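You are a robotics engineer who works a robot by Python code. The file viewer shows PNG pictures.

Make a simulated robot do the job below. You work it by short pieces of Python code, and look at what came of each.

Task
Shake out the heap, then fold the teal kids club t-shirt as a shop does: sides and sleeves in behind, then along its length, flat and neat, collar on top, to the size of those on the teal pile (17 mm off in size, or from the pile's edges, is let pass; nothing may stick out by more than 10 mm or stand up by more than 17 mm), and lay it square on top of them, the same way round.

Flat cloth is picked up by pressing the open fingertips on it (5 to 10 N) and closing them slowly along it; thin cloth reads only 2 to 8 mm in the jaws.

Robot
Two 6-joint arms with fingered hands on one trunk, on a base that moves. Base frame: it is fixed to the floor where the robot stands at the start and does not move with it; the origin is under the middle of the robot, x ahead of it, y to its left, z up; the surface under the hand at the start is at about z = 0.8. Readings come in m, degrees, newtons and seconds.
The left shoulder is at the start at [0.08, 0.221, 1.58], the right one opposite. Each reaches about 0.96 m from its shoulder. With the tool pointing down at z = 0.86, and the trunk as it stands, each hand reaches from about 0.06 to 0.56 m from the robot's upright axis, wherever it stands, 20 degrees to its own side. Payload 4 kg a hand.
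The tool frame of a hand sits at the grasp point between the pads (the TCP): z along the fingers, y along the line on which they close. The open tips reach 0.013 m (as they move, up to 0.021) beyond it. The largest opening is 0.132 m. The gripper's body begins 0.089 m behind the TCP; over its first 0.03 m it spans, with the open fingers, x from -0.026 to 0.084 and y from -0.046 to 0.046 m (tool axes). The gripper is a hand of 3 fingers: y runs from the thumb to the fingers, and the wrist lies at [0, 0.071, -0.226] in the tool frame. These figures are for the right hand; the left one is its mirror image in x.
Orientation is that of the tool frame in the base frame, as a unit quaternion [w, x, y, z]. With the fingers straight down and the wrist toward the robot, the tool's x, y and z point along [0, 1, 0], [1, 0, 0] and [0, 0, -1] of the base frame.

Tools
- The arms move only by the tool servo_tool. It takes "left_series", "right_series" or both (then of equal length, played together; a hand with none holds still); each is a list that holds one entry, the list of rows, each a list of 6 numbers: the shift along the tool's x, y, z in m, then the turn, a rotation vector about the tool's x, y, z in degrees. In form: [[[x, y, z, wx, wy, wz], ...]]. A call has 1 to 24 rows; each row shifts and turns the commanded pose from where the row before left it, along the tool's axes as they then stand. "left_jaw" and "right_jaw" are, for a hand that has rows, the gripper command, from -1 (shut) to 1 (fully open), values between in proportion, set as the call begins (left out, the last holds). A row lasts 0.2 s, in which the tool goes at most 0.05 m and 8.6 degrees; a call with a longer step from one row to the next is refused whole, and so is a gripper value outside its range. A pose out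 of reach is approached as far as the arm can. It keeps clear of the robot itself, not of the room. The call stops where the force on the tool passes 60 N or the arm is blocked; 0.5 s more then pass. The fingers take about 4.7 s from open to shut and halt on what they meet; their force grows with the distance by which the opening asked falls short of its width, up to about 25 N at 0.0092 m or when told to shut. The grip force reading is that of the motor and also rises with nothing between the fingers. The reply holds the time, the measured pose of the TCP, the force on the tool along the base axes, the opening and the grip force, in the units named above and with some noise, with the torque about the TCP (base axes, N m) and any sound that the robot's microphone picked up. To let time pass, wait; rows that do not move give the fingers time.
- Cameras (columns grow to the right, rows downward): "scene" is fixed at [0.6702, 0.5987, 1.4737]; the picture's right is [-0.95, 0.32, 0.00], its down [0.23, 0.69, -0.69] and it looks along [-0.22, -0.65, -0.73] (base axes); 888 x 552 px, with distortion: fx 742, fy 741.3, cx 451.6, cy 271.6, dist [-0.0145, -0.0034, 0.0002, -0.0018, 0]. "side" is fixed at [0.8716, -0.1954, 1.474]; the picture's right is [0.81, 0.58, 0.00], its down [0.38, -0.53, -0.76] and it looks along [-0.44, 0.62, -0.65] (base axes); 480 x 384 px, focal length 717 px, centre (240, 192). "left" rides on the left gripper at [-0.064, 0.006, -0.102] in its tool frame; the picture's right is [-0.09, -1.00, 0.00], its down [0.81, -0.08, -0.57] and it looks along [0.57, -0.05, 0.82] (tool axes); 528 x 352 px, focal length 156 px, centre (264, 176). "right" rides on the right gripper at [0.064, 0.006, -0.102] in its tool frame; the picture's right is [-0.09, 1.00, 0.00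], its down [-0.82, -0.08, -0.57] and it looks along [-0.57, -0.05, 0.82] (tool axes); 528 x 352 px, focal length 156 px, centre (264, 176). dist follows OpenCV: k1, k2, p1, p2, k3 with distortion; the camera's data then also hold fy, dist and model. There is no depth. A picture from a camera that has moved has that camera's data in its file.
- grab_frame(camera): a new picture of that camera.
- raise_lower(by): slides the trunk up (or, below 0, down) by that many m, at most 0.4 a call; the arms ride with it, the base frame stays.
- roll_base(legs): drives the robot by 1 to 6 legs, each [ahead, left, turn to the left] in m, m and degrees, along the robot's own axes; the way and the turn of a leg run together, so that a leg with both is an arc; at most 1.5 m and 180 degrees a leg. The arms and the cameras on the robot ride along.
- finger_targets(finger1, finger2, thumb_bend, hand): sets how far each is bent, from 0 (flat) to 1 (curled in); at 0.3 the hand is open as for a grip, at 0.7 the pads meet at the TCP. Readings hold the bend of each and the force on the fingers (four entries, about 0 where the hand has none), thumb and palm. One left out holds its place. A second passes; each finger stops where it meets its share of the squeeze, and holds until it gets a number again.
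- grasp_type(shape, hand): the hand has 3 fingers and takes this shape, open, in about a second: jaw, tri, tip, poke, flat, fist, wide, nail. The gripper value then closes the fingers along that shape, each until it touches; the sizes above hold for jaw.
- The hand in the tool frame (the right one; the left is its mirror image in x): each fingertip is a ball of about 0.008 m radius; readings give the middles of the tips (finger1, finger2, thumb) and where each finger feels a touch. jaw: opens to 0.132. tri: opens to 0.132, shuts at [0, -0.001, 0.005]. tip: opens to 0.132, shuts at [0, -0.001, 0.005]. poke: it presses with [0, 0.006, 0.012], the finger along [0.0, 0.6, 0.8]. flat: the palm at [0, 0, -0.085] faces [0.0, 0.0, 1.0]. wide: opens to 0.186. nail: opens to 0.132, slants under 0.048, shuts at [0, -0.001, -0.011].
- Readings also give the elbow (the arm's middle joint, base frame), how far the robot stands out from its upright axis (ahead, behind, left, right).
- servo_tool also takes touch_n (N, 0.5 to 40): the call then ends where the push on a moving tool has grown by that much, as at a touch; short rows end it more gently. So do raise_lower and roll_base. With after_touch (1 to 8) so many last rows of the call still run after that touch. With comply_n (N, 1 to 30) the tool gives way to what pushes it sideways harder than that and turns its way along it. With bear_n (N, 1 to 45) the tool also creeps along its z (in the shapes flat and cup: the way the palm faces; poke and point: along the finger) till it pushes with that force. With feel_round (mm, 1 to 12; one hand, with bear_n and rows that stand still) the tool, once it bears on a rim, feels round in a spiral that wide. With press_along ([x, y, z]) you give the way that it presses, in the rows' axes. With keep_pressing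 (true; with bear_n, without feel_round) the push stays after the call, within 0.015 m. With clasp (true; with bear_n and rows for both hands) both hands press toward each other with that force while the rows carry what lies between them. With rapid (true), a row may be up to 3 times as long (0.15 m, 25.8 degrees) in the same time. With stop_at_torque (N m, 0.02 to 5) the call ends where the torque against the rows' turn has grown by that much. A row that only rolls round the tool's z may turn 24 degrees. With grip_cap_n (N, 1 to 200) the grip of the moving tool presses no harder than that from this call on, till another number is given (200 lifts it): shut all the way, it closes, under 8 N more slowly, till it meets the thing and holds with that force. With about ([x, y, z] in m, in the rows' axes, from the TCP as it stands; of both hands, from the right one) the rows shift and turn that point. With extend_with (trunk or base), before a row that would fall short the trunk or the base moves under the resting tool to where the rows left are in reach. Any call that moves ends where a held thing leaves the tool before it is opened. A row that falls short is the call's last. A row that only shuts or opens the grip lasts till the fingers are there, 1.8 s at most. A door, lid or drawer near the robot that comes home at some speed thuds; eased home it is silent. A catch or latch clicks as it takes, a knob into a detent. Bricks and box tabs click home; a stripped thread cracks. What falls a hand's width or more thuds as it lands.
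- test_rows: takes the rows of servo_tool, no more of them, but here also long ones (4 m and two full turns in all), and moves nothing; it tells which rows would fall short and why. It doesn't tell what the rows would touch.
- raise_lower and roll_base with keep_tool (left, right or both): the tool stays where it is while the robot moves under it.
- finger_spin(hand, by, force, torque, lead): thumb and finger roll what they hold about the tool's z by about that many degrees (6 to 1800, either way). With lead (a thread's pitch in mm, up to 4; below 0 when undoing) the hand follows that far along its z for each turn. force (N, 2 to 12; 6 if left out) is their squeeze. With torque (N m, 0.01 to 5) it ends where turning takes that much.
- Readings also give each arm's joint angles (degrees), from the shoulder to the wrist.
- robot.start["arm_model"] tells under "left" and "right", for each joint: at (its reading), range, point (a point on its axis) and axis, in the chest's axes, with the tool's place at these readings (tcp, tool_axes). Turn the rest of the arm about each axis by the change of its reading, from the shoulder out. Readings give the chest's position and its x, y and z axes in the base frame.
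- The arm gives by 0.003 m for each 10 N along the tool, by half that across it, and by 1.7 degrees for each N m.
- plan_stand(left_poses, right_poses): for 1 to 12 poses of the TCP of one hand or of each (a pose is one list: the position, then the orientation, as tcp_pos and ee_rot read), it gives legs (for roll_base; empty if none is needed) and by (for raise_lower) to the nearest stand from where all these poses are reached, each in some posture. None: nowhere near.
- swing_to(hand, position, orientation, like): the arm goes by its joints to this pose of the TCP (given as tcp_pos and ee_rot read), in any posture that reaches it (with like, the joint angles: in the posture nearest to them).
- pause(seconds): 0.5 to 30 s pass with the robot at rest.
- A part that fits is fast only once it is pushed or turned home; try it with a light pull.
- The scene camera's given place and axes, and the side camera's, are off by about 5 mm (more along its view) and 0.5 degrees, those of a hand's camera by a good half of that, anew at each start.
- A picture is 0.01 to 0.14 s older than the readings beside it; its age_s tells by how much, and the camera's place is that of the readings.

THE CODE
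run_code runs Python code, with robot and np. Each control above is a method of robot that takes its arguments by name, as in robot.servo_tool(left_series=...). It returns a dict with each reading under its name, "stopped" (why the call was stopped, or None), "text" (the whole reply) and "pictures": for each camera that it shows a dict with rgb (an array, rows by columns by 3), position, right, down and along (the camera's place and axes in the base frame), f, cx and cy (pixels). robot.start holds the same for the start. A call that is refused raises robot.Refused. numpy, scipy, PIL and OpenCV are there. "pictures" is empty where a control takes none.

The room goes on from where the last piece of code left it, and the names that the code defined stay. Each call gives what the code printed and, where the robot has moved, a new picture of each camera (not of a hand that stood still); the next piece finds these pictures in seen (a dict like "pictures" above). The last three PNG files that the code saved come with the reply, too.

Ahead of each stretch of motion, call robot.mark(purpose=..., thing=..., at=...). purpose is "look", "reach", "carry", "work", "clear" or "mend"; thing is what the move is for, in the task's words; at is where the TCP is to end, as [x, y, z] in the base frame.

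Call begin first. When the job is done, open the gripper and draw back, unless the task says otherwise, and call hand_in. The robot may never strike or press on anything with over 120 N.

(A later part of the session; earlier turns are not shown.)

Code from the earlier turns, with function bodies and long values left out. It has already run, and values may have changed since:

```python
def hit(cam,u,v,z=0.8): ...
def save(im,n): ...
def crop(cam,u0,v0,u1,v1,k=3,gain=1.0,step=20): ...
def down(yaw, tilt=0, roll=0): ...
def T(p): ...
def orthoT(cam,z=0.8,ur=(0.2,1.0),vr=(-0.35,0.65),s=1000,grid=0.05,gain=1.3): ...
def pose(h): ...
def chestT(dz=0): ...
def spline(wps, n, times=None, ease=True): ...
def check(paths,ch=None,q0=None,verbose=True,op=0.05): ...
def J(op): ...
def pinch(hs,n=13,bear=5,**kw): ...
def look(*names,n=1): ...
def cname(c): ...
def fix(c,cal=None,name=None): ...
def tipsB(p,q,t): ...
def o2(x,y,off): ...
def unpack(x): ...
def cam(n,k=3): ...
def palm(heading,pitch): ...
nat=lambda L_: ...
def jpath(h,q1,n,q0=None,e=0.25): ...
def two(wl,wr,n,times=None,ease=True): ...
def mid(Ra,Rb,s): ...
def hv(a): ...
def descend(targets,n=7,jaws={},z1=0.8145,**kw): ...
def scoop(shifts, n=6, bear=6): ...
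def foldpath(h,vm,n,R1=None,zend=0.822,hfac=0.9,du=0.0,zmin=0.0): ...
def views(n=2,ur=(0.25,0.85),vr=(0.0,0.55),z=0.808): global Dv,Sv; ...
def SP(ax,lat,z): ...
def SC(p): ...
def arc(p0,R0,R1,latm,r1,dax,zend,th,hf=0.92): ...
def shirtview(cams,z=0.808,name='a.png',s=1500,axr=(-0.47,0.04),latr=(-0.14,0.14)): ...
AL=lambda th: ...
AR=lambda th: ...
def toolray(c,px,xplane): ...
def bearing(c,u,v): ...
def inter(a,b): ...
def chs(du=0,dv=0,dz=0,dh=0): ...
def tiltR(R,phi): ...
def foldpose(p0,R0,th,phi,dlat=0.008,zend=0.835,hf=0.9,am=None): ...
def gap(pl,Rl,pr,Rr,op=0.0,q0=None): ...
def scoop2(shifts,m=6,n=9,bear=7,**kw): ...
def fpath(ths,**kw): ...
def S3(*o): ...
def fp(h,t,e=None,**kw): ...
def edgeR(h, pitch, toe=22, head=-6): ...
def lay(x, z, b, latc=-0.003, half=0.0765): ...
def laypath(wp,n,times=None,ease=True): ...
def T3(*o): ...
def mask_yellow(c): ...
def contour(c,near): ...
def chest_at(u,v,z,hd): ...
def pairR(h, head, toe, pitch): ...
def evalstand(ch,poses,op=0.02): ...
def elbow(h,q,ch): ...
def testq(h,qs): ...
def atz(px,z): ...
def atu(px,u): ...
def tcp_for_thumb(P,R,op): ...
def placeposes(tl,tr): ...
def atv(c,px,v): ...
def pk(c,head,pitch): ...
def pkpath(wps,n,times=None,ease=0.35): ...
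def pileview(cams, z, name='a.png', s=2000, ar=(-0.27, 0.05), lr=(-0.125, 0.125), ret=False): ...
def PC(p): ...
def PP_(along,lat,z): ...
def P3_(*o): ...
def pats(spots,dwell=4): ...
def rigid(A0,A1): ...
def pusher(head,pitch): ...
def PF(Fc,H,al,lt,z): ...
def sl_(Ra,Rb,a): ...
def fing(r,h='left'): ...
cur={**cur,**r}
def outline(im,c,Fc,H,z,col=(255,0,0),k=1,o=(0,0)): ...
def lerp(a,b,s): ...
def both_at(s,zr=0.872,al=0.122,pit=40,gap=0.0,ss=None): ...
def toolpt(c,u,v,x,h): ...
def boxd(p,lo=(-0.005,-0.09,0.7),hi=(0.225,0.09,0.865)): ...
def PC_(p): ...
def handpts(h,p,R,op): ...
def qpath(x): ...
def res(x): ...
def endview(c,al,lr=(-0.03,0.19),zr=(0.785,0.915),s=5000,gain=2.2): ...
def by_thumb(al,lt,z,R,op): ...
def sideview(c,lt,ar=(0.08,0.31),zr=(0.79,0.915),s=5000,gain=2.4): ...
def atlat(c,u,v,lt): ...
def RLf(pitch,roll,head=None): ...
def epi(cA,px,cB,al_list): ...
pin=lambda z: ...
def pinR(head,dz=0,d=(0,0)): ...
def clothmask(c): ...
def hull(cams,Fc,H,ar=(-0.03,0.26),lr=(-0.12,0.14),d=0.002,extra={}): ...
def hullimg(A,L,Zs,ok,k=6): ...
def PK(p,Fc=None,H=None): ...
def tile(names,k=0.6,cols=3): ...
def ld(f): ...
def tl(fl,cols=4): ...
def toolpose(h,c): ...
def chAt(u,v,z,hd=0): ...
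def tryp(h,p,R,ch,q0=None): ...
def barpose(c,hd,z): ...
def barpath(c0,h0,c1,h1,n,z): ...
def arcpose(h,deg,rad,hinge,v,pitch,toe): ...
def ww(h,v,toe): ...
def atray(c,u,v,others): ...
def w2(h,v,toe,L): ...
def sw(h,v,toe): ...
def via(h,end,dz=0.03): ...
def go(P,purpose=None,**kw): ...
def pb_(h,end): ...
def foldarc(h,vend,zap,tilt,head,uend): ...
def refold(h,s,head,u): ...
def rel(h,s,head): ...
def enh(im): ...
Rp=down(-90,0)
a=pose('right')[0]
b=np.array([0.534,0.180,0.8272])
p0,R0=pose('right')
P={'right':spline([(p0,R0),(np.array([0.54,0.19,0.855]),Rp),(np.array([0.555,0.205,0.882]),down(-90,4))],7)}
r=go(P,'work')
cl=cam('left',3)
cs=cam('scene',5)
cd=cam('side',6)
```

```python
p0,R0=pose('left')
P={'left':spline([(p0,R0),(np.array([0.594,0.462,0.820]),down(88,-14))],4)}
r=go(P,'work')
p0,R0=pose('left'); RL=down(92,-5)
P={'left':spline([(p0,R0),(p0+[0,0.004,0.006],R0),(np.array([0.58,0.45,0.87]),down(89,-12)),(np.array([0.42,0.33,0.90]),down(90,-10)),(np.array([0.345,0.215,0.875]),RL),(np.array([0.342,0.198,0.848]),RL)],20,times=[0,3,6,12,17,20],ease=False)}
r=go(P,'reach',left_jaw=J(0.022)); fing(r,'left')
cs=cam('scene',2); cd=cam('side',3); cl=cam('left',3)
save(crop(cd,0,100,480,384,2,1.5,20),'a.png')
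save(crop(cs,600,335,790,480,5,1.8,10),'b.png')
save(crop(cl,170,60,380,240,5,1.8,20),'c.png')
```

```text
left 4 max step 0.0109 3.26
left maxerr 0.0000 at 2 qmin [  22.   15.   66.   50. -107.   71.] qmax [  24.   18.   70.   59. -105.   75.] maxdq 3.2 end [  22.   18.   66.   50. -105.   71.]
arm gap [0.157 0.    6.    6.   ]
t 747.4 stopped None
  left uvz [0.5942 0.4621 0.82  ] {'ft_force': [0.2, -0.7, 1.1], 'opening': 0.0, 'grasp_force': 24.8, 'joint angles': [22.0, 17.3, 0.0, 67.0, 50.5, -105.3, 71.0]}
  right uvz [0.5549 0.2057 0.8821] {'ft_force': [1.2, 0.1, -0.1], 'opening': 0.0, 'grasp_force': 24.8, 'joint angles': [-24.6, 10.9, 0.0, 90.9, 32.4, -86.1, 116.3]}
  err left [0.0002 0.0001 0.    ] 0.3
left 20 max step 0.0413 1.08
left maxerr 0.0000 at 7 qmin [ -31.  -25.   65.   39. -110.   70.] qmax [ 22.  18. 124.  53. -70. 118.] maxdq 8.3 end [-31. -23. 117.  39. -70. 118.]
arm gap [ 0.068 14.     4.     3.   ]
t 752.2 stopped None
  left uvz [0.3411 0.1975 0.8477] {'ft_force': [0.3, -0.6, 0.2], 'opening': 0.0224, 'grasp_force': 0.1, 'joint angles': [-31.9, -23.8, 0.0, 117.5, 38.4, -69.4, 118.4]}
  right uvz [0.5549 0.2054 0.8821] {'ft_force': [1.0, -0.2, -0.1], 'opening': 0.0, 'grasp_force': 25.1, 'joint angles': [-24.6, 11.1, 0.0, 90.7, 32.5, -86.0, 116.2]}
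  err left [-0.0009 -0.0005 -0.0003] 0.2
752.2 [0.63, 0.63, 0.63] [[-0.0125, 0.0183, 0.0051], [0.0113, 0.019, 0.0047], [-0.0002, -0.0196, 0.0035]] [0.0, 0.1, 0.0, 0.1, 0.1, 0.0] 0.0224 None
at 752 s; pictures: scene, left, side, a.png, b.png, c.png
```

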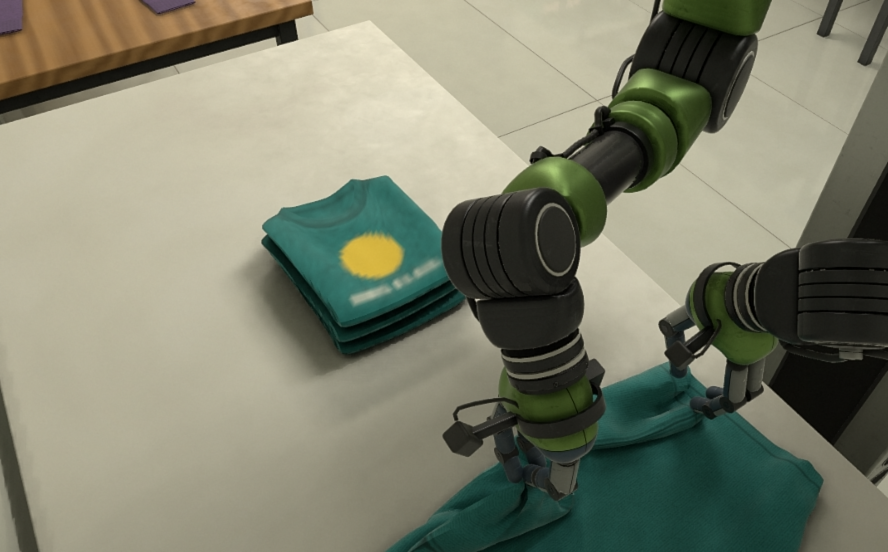

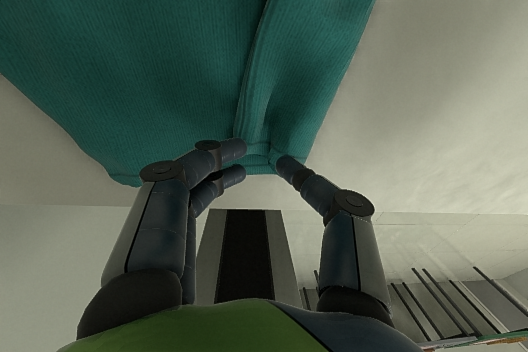

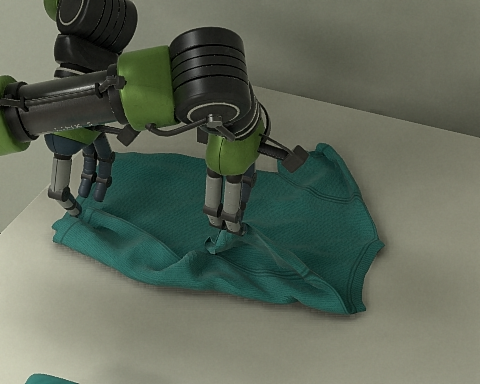

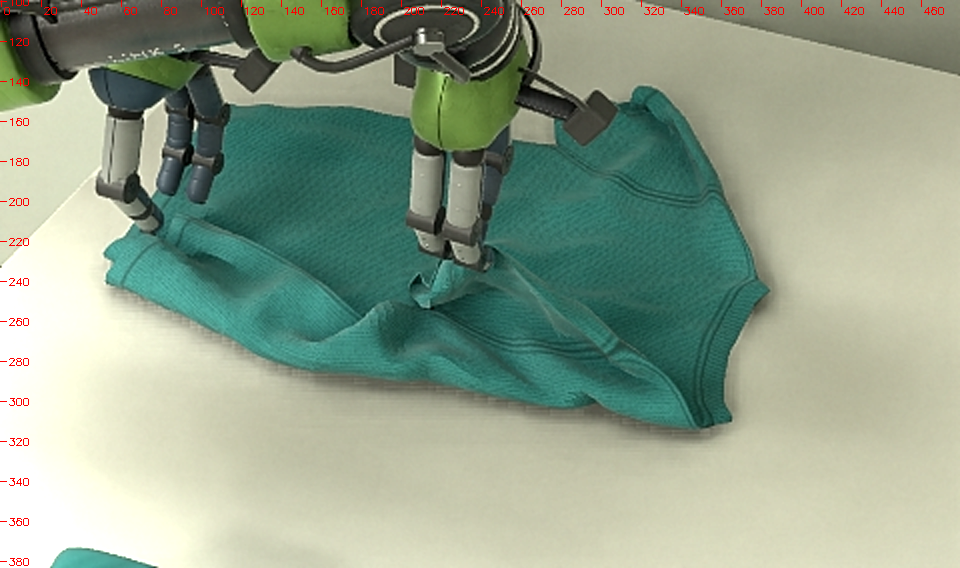

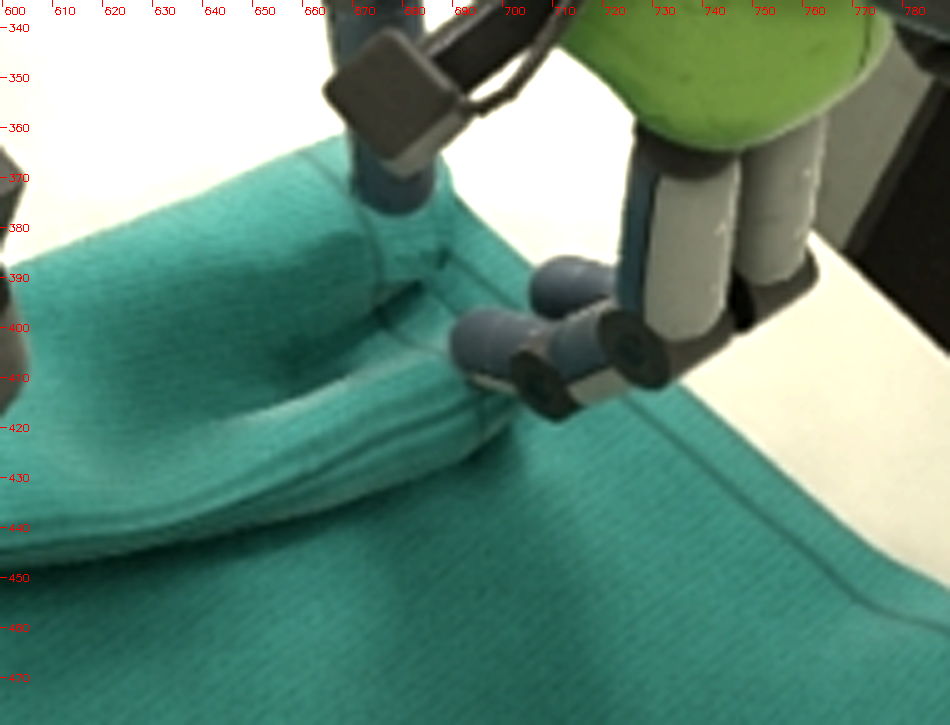

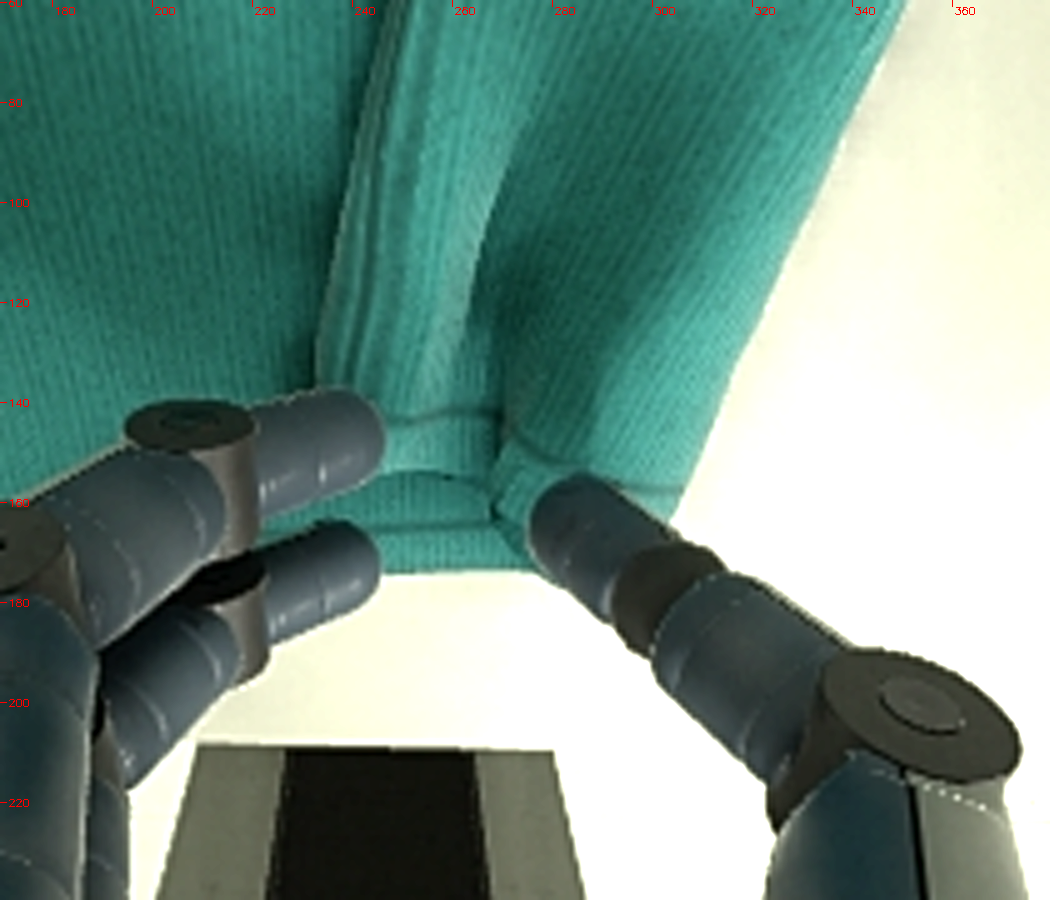

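```python
print('valley',T3((cs,675,396),(cl,269.5,142)))
print('seam stitch',T3((cs,696,415),(cd,93.5,208)))
for px in [(232.5,135),(239,130),(247,120),(233,143)]: print(px,T(hit(cl,*px,0.813)).round(4))
print('hem edge',T(hit(cl,252,154,0.812)).round(4))
save(crop(cd,60,180,140,250,10,1.5,10),'a.png')
save(np.hstack([orthoT(cs,0.805,(0.24,0.76),(0.08,0.52),1500),orthoT(cd,0.805,(0.24,0.76),(0.08,0.52),1500)]),'c.png')
```

```text
valley (array([0.3466, 0.1872, 0.8131]), [0.8, 0.9])
seam stitch (array([0.3415, 0.2165, 0.8132]), [1.7, 1.3])
(232.5, 135) [0.3509 0.2207 0.813 ]
(239, 130) [0.3559 0.2151 0.813 ]
(247, 120) [0.3652 0.2087 0.813 ]
(233, 143) [0.3433 0.2202 0.813 ]
hem edge [0.3329 0.2018 0.812 ]
at 752 s; pictures: a.png, c.png
```

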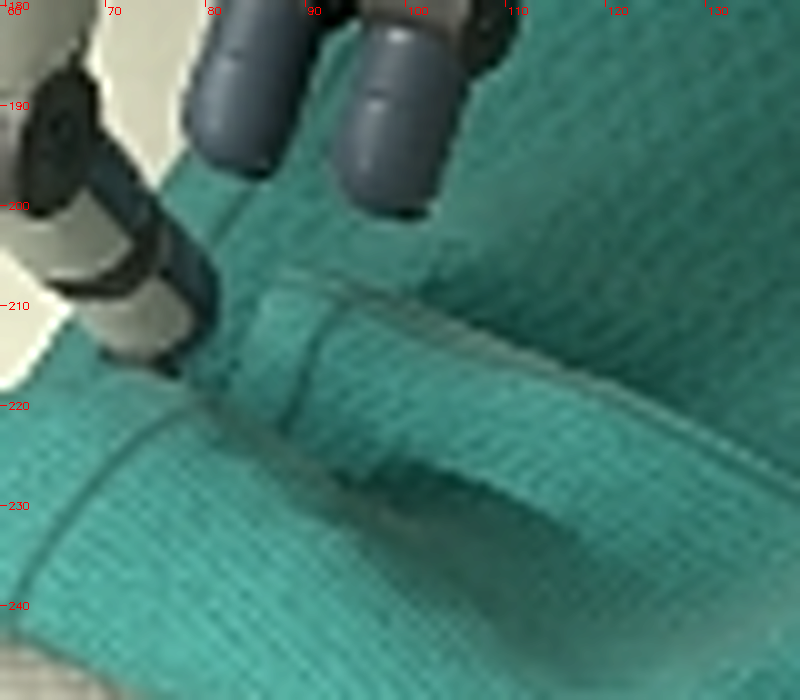

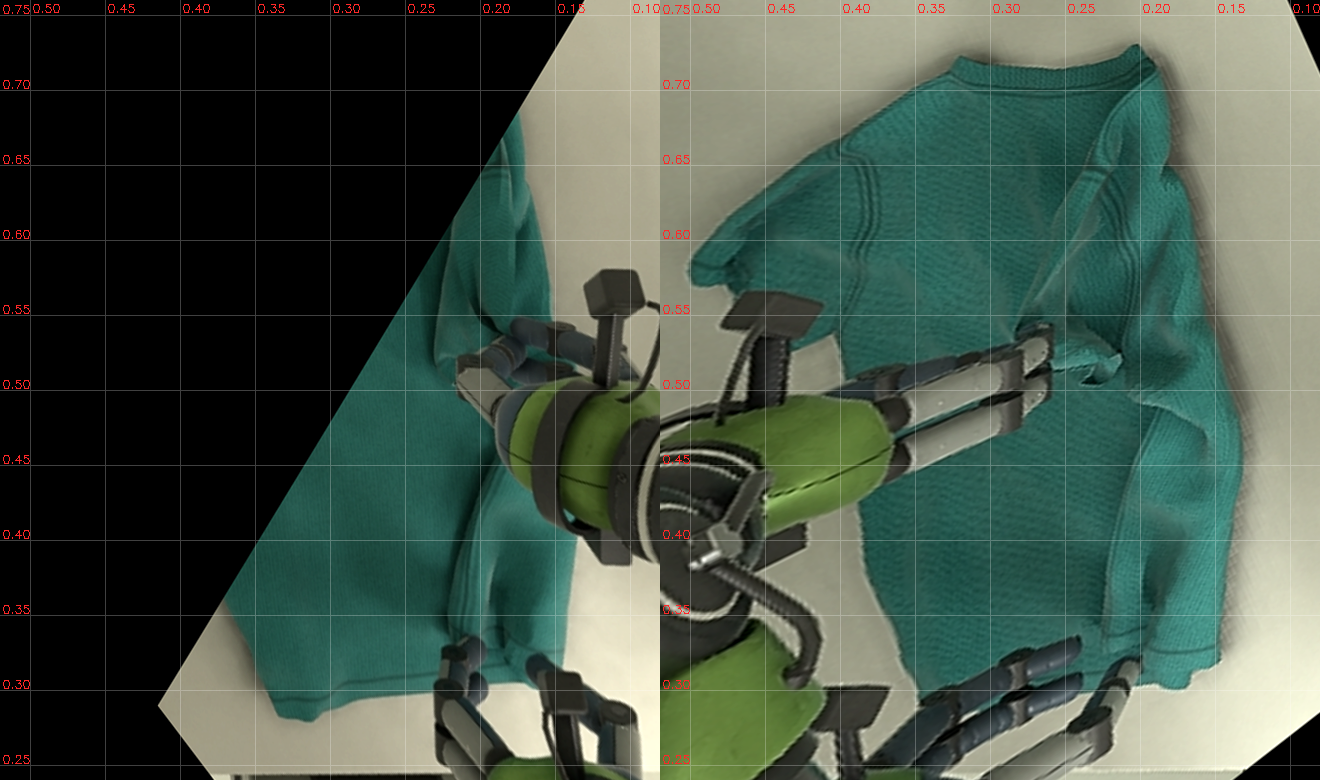

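```python
RL=down(90,0); p0,R0=pose('left')
a=np.array([0.348,0.2125,0.8200]); b=np.array([0.348,0.2135,0.8190])
P={'left':spline([(p0,R0),(a+[0,0,0.013],RL),(a,RL)],5)}
r=go(P,'reach'); fing(r,'left')
P={'left':[(a+(b-a)*min(1,(i+1)/4),RL) for i in range(7)]}
r=go(P,None,left_jaw=-1); fing(r,'left')
cs=cam('scene',2); cd=cam('side',3); cl=cam('left',3)
save(crop(cd,40,170,160,270,8,1.5,10),'a.png')
save(crop(cs,600,335,790,480,5,1.8,10),'b.png')
save(crop(cl,170,60,380,240,5,1.8,20),'c.png')
```

```text
left 5 max step 0.0082 1.97
left maxerr 0.0000 at 2 qmin [-31. -23. 112.  35. -73. 116.] qmax [-30. -21. 117.  38. -71. 117.] maxdq 1.7 end [-31. -21. 112.  36. -71. 116.]
arm gap [0.079 1.    4.    3.   ]
t 753.6 stopped None
  left uvz [0.3483 0.2124 0.8199] {'ft_force': [0.6, 0.1, 0.9], 'opening': 0.0222, 'grasp_force': 0.0, 'joint angles': [-31.3, -22.1, 0.0, 112.8, 35.4, -70.2, 116.1]}
  right uvz [0.5549 0.2054 0.8821] {'ft_force': [1.1, -0.2, 0.0], 'opening': 0.0, 'grasp_force': 24.8, 'joint angles': [-24.6, 11.1, 0.0, 90.7, 32.5, -86.0, 116.2]}
  err left [ 0.0003 -0.0001 -0.0001] 0.6
753.6 [0.63, 0.63, 0.63] [[-0.0125, 0.0183, 0.0051], [0.0113, 0.019, 0.0047], [-0.0002, -0.0196, 0.0035]] [0.1, 0.0, 0.1, 0.0, 0.0, 0.0] 0.0222 None
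left 7 max step 0.0005 0.56
left maxerr 0.0000 at 0 qmin [-31. -22. 112.  36. -71. 115.] qmax [-31. -21. 112.  36. -71. 115.] maxdq 0.9 end [-31. -22. 112.  36. -71. 115.]
arm gap [0.085 0.    4.    3.   ]
t 755.5 stopped None
  left uvz [0.3482 0.2141 0.8198] {'ft_force': [0.8, 0.0, 1.3], 'opening': 0.0, 'grasp_force': 25.1, 'joint angles': [-31.3, -21.9, 0.0, 112.7, 34.9, -71.1, 116.1]}
  right uvz [0.5549 0.2054 0.8821] {'ft_force': [1.1, -0.3, -0.1], 'opening': 0.0, 'grasp_force': 25.4, 'joint angles': [-24.6, 11.1, 0.0, 90.7, 32.5, -86.0, 116.2]}
  err left [0.0002 0.0006 0.0008] 0.4
755.5 [0.7, 0.72, 0.7] [[-0.012, 0.0062, 0.0061], [0.0116, 0.0022, 0.0053], [0.0001, -0.006, 0.005]] [0.0, 0.1, 0.1, 0.0, 0.0, 0.0] 0.0 None
at 757 s; pictures: scene, left, side, a.png, b.png, c.png
```

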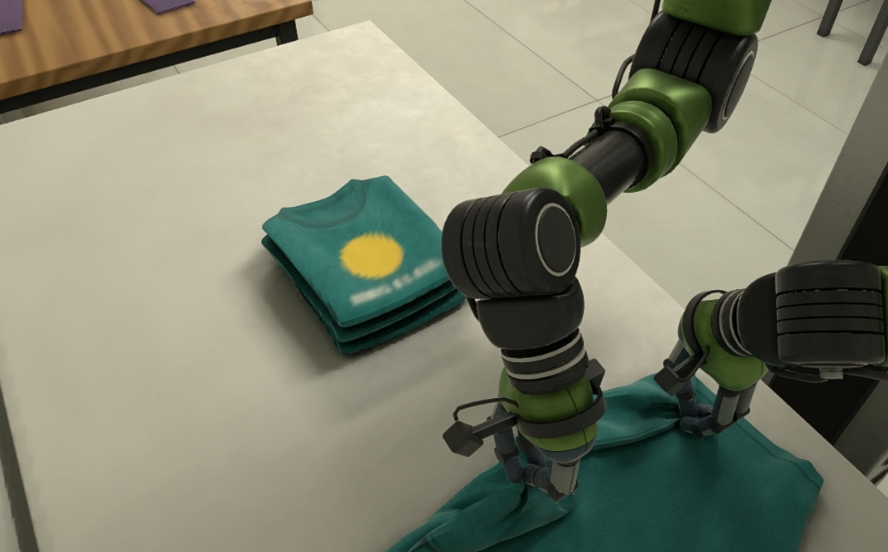

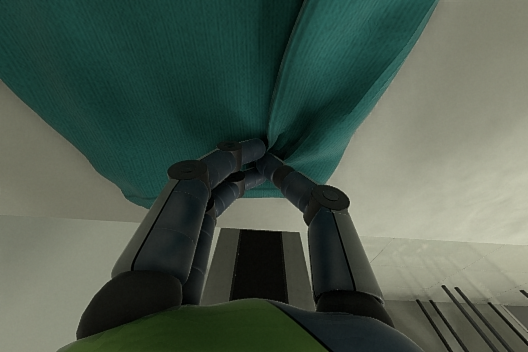

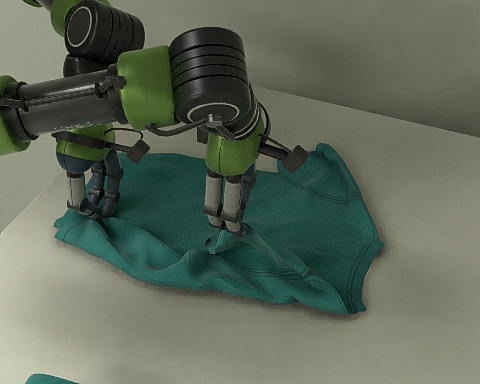

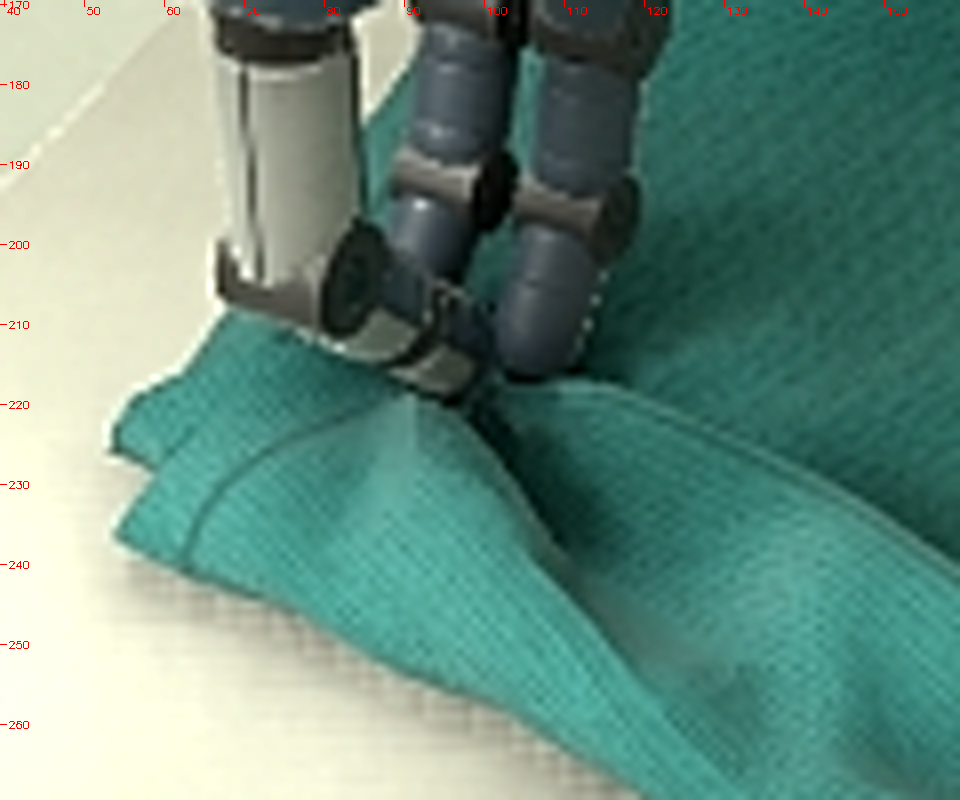

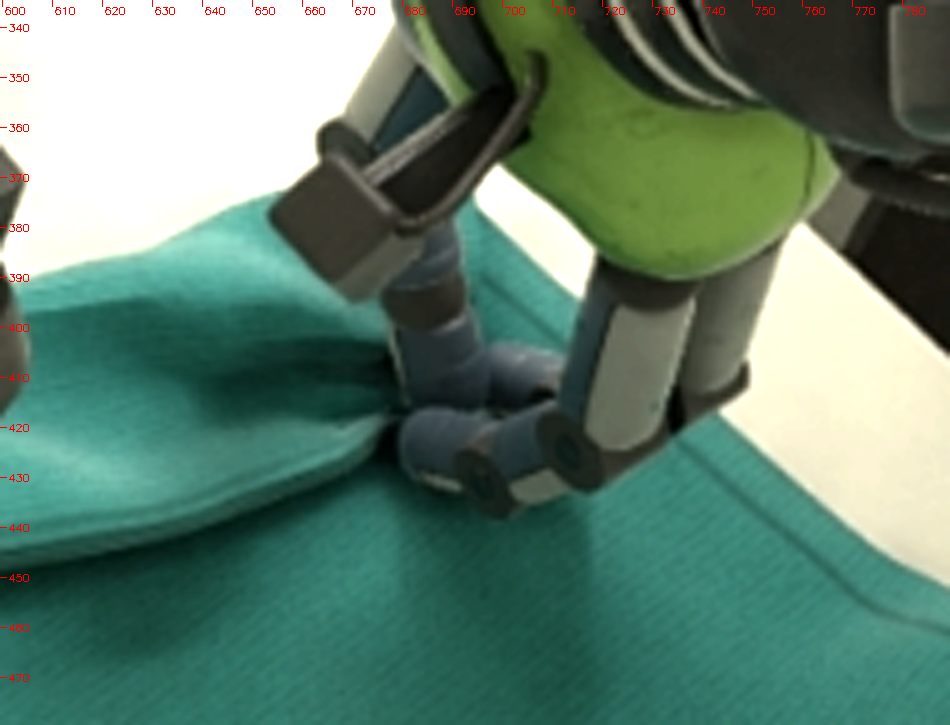

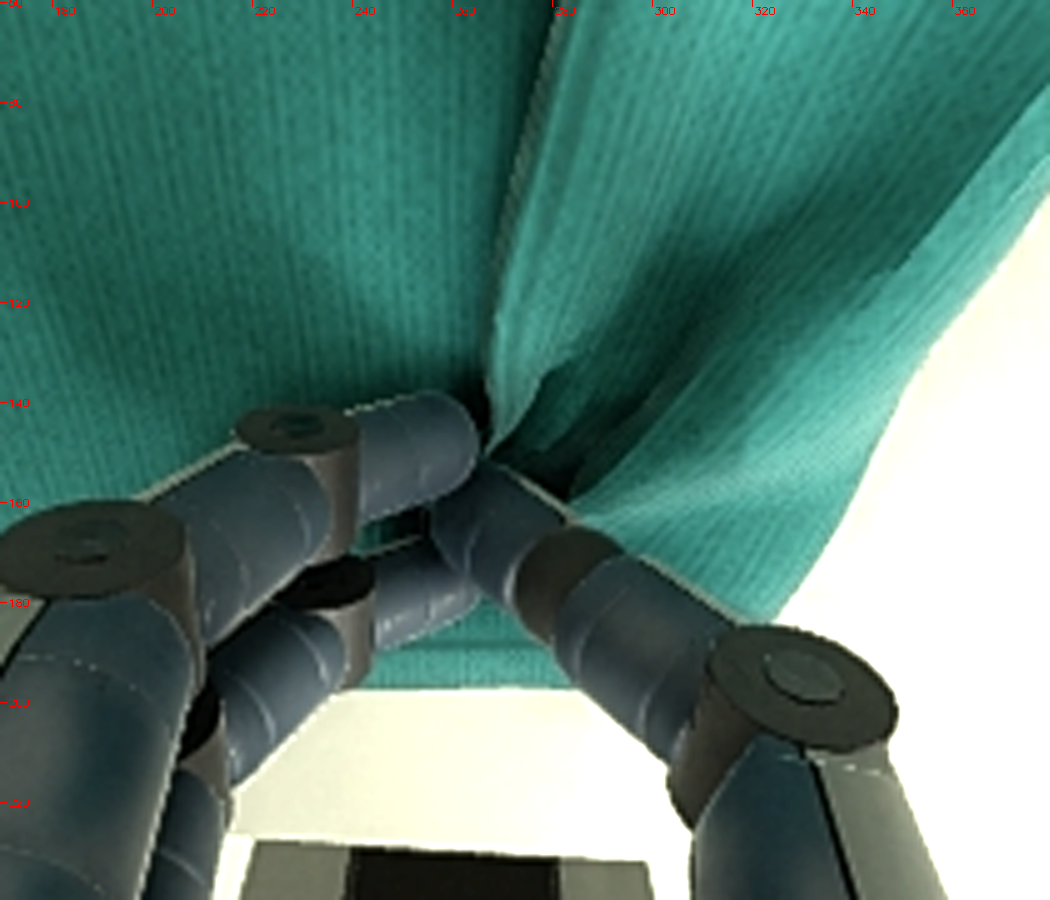

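```python
Oh=np.array([0.30,0.217,0]); AX=5.5
def SF(a,l,z): return Oh+a*hv(AX)+l*hv(AX+90)+[0,0,z]
pl,Rl=pose('left'); pr,Rr=pose('right')
wl=[(pl,Rl),(np.array([0.342,0.195,0.848]),down(90,0)),(SF(0.022,-0.07,0.872),down(92,2)),(SF(0.018,-0.112,0.866),down(94,4))]
wr=[(pr,Rr),(np.array([0.575,0.195,0.91]),down(-90,2)),(SF(0.295,-0.085,0.945),down(-88,0)),(SF(0.305,-0.125,0.945),down(-86,-4))]
P=two(wl,wr,12,times=[0,1,2.3,3.3])
r=go(P,'mend'); fing(r,'left'); fing(r,'right')
cs=cam('scene',2); cd=cam('side',3); cl=cam('left',2)
save(crop(cd,0,100,480,384,2,1.5,20),'a.png')
save(crop(cs,330,250,850,552,2,1.6,20),'b.png')
save(np.hstack([orthoT(cs,0.805,(0.24,0.76),(0.04,0.48),1500),orthoT(cd,0.805,(0.24,0.76),(0.04,0.48),1500)]),'c.png')
```

```text
left 12 max step 0.0162 0.85
right 12 max step 0.0178 1.34
left maxerr 0.0000 at 5 qmin [-53. -21. 113.  20. -73. 117.] qmax [-31. -11. 119.  35. -71. 146.] maxdq 4.7 end [-53. -11. 113.  20. -71. 146.]
right maxerr 0.0000 at 6 qmin [ -24.   12.   90.   33. -100.  105.] qmax [ -9.  18.  92.  45. -86. 116.] maxdq 2.4 end [  -9.   18.   90.   45. -100.  105.]
arm gap [ 0.046 11.     2.     0.   ]
t 760.5 stopped None
  left uvz [0.3285 0.1061 0.8656] {'ft_force': [0.0, -0.1, 0.2], 'opening': 0.0, 'grasp_force': 24.8, 'joint angles': [-53.6, -11.6, 0.0, 112.9, 19.5, -70.5, 146.4]}
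  right uvz [0.6152 0.1214 0.9449] {'ft_force': [0.4, 0.5, 0.8], 'opening': 0.0, 'grasp_force': 25.1, 'joint angles': [-8.7, 17.0, 0.0, 91.5, 44.8, -100.1, 105.7]}
  err left [-0.0001 -0.0012 -0.0004] 0.4
  err right [-0.0004 -0.0004 -0.0001] 0.3
760.5 [0.73, 0.72, 0.7] [[-0.0121, 0.0001, 0.0036], [0.0116, 0.0022, 0.0053], [-0.0001, -0.0034, 0.0037]] [0.0, 0.1, 0.0, 0.0, 0.1, 0.0] 0.0 None
760.5 [0.71, 0.72, 0.7] [[0.0116, 0.005, 0.0058], [-0.0123, 0.0029, 0.0052], [0.0, -0.0042, 0.0039]] [0.0, 0.1, 0.0, 0.0, 0.0, 0.0] 0.0 None
at 761 s; pictures: scene, right, left, side, a.png, b.png, c.png
```

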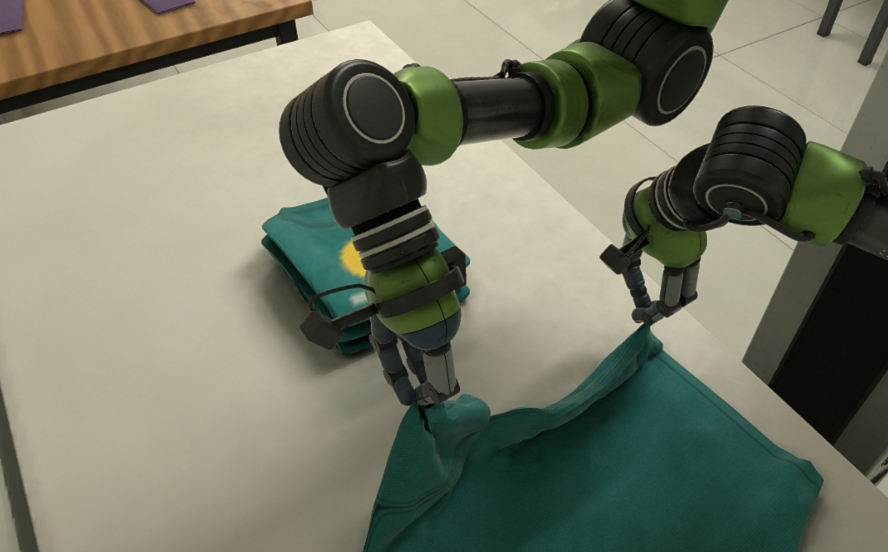

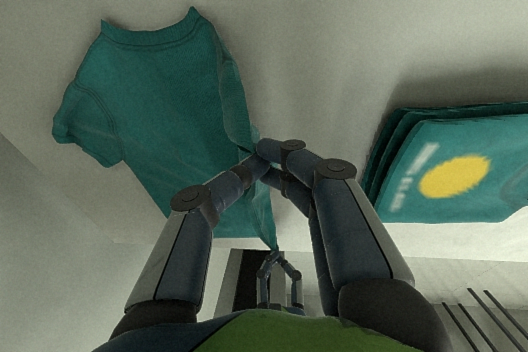

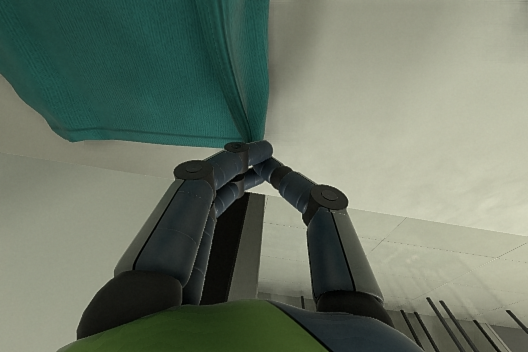

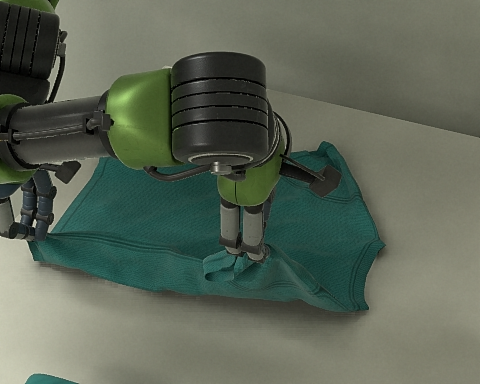

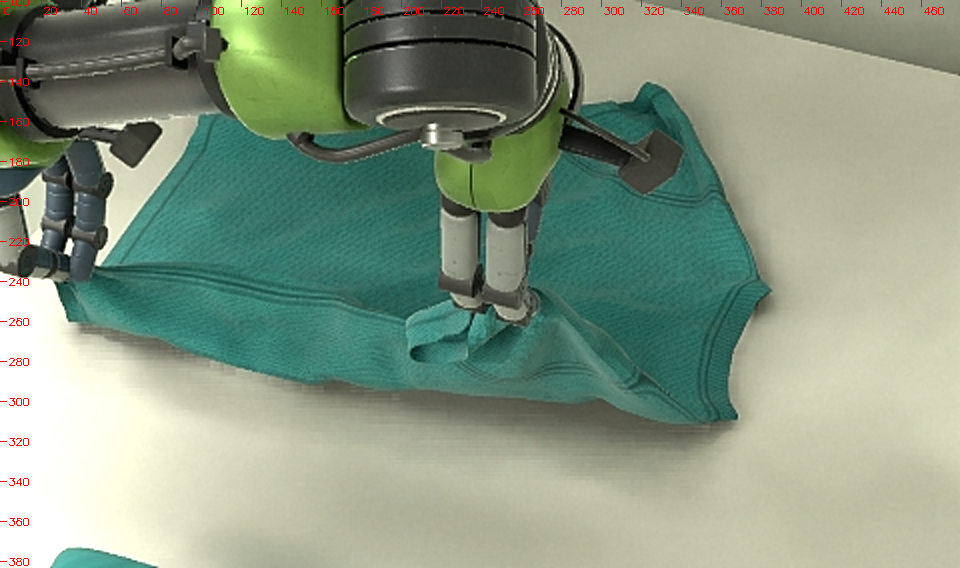

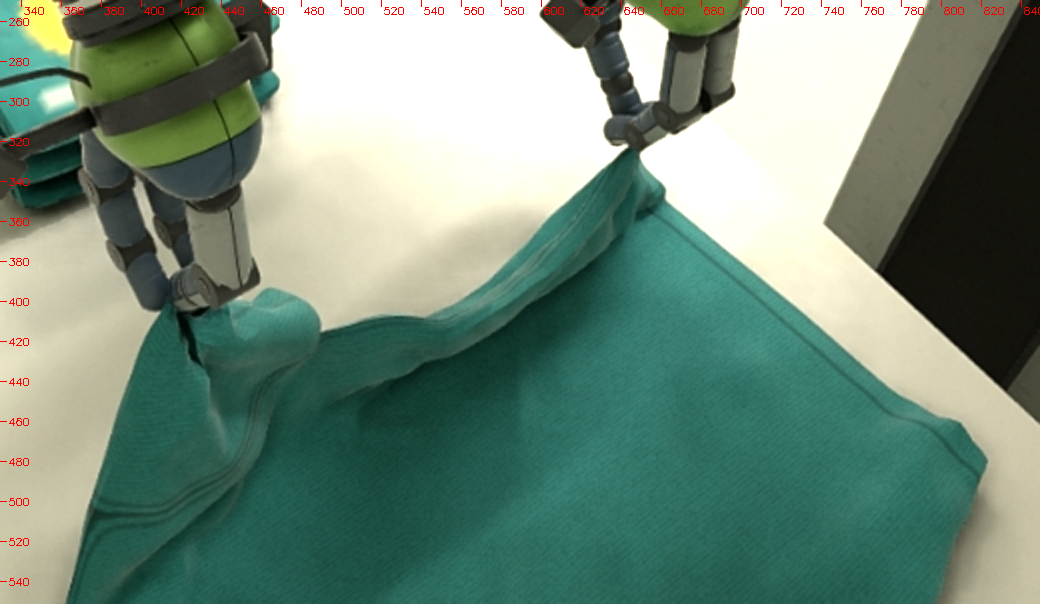

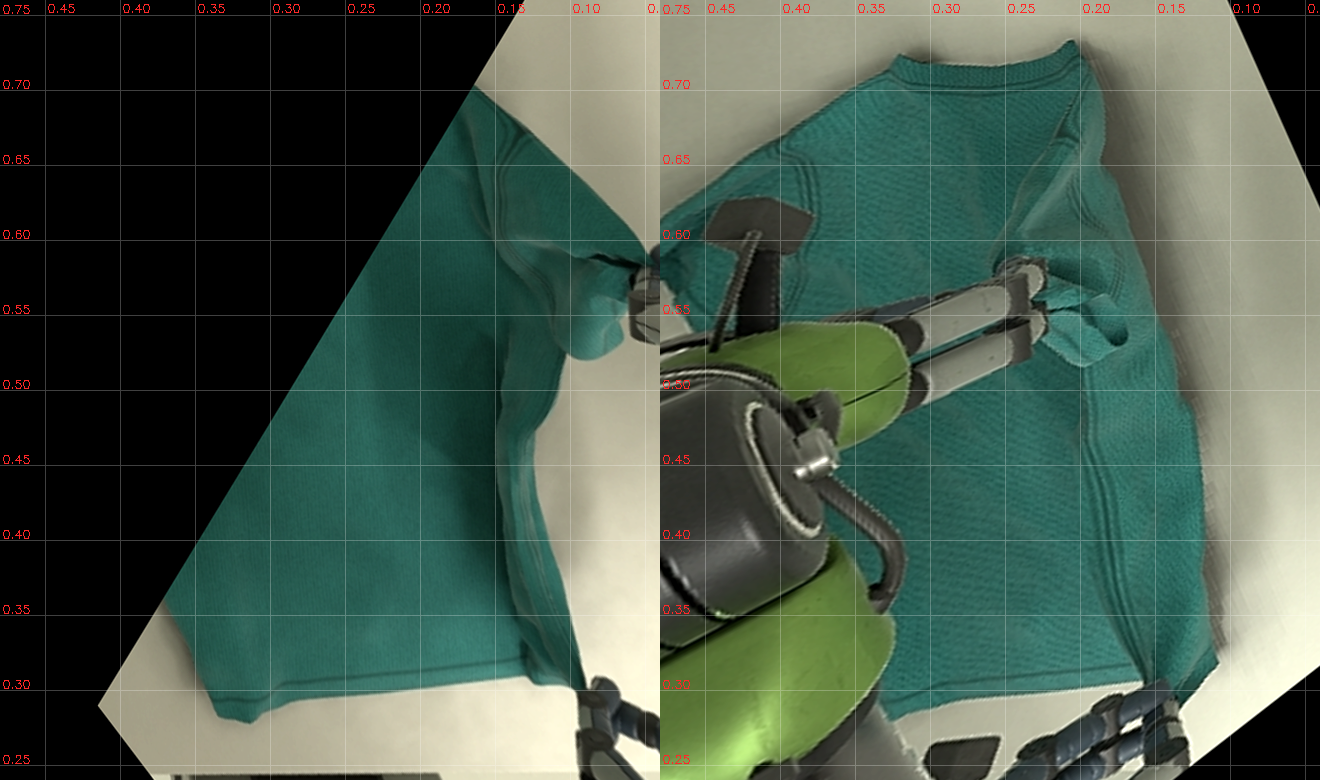

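```python
pl,Rl=pose('left'); pr,Rr=pose('right')
wl=[(pl,Rl),(SF(0.018,-0.085,0.867),down(94,-2)),(SF(0.018,-0.055,0.853),down(94,-12)),(SF(0.018,-0.038,0.830),down(94,-22))]
wr=[(pr,Rr),(SF(0.303,-0.065,0.945),down(-88,4)),(SF(0.298,0.005,0.905),down(-92,14)),(SF(0.293,0.04,0.85),down(-96,22))]
P=two(wl,wr,14,times=[0,1,2.2,3.3])
r=go(P,'work'); fing(r,'left'); fing(r,'right')
def look3(ur=(0.24,0.76),vr=(0.08,0.52),z=0.806,k=3):
    global cs,cd
    cs=cam('scene',k); cd=cam('side',k)
    save(crop(cd,0,100,420,340,3,1.5,20),'a.png')
    save(crop(cs,330,300,850,552,2,1.6,20),'b.png')
    save(np.hstack([orthoT(cs,z,ur,vr,1500),orthoT(cd,z,ur,vr,1500)]),'c.png')
if r: look3()
```

```text
left 14 max step 0.0092 2.63
right 14 max step 0.0229 2.83
left maxerr 0.0000 at 9 qmin [-52. -29. 111.  21. -70.  97.] qmax [-24. -12. 118.  62. -60. 145.] maxdq 5.5 end [-24. -29. 111.  62. -61.  97.]
right maxerr 0.0000 at 10 qmin [-37.  18.  57.  14. -99. 107.] qmax [-10.  31.  90.  43. -75. 131.] maxdq 4.1 end [-37.  31.  57.  14. -75. 131.]
arm gap [0.048 0.    2.    0.   ]
t 764.8 stopped None
  left uvz [0.3209 0.1816 0.8301] {'ft_force': [0.5, -0.2, 0.2], 'opening': 0.0, 'grasp_force': 25.3, 'joint angles': [-25.2, -29.7, 0.0, 112.1, 61.7, -60.0, 97.4]}
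  right uvz [0.5882 0.2853 0.8497] {'ft_force': [-0.1, -0.2, 0.6], 'opening': 0.0, 'grasp_force': 24.9, 'joint angles': [-37.4, 29.9, 0.0, 58.3, 13.7, -76.1, 130.8]}
  err left [-0.0006  0.0007  0.0001] 0.3
  err right [ 0.0004  0.0004 -0.0003] 0.2
764.8 [0.73, 0.72, 0.7] [[-0.0121, 0.0001, 0.0036], [0.0116, 0.0022, 0.0053], [0.0004, -0.0019, 0.0034]] [0.0, 0.0, 0.0, 0.0, 0.0, 0.1] 0.0 None
764.8 [0.71, 0.72, 0.7] [[0.0122, 0.0052, 0.0059], [-0.0115, 0.0044, 0.0051], [0.0, -0.0042, 0.0039]] [0.1, 0.0, 0.0, 0.1, 0.0, 0.1] 0.0 None
at 765 s; pictures: scene, right, left, side, a.png, b.png, c.png
```

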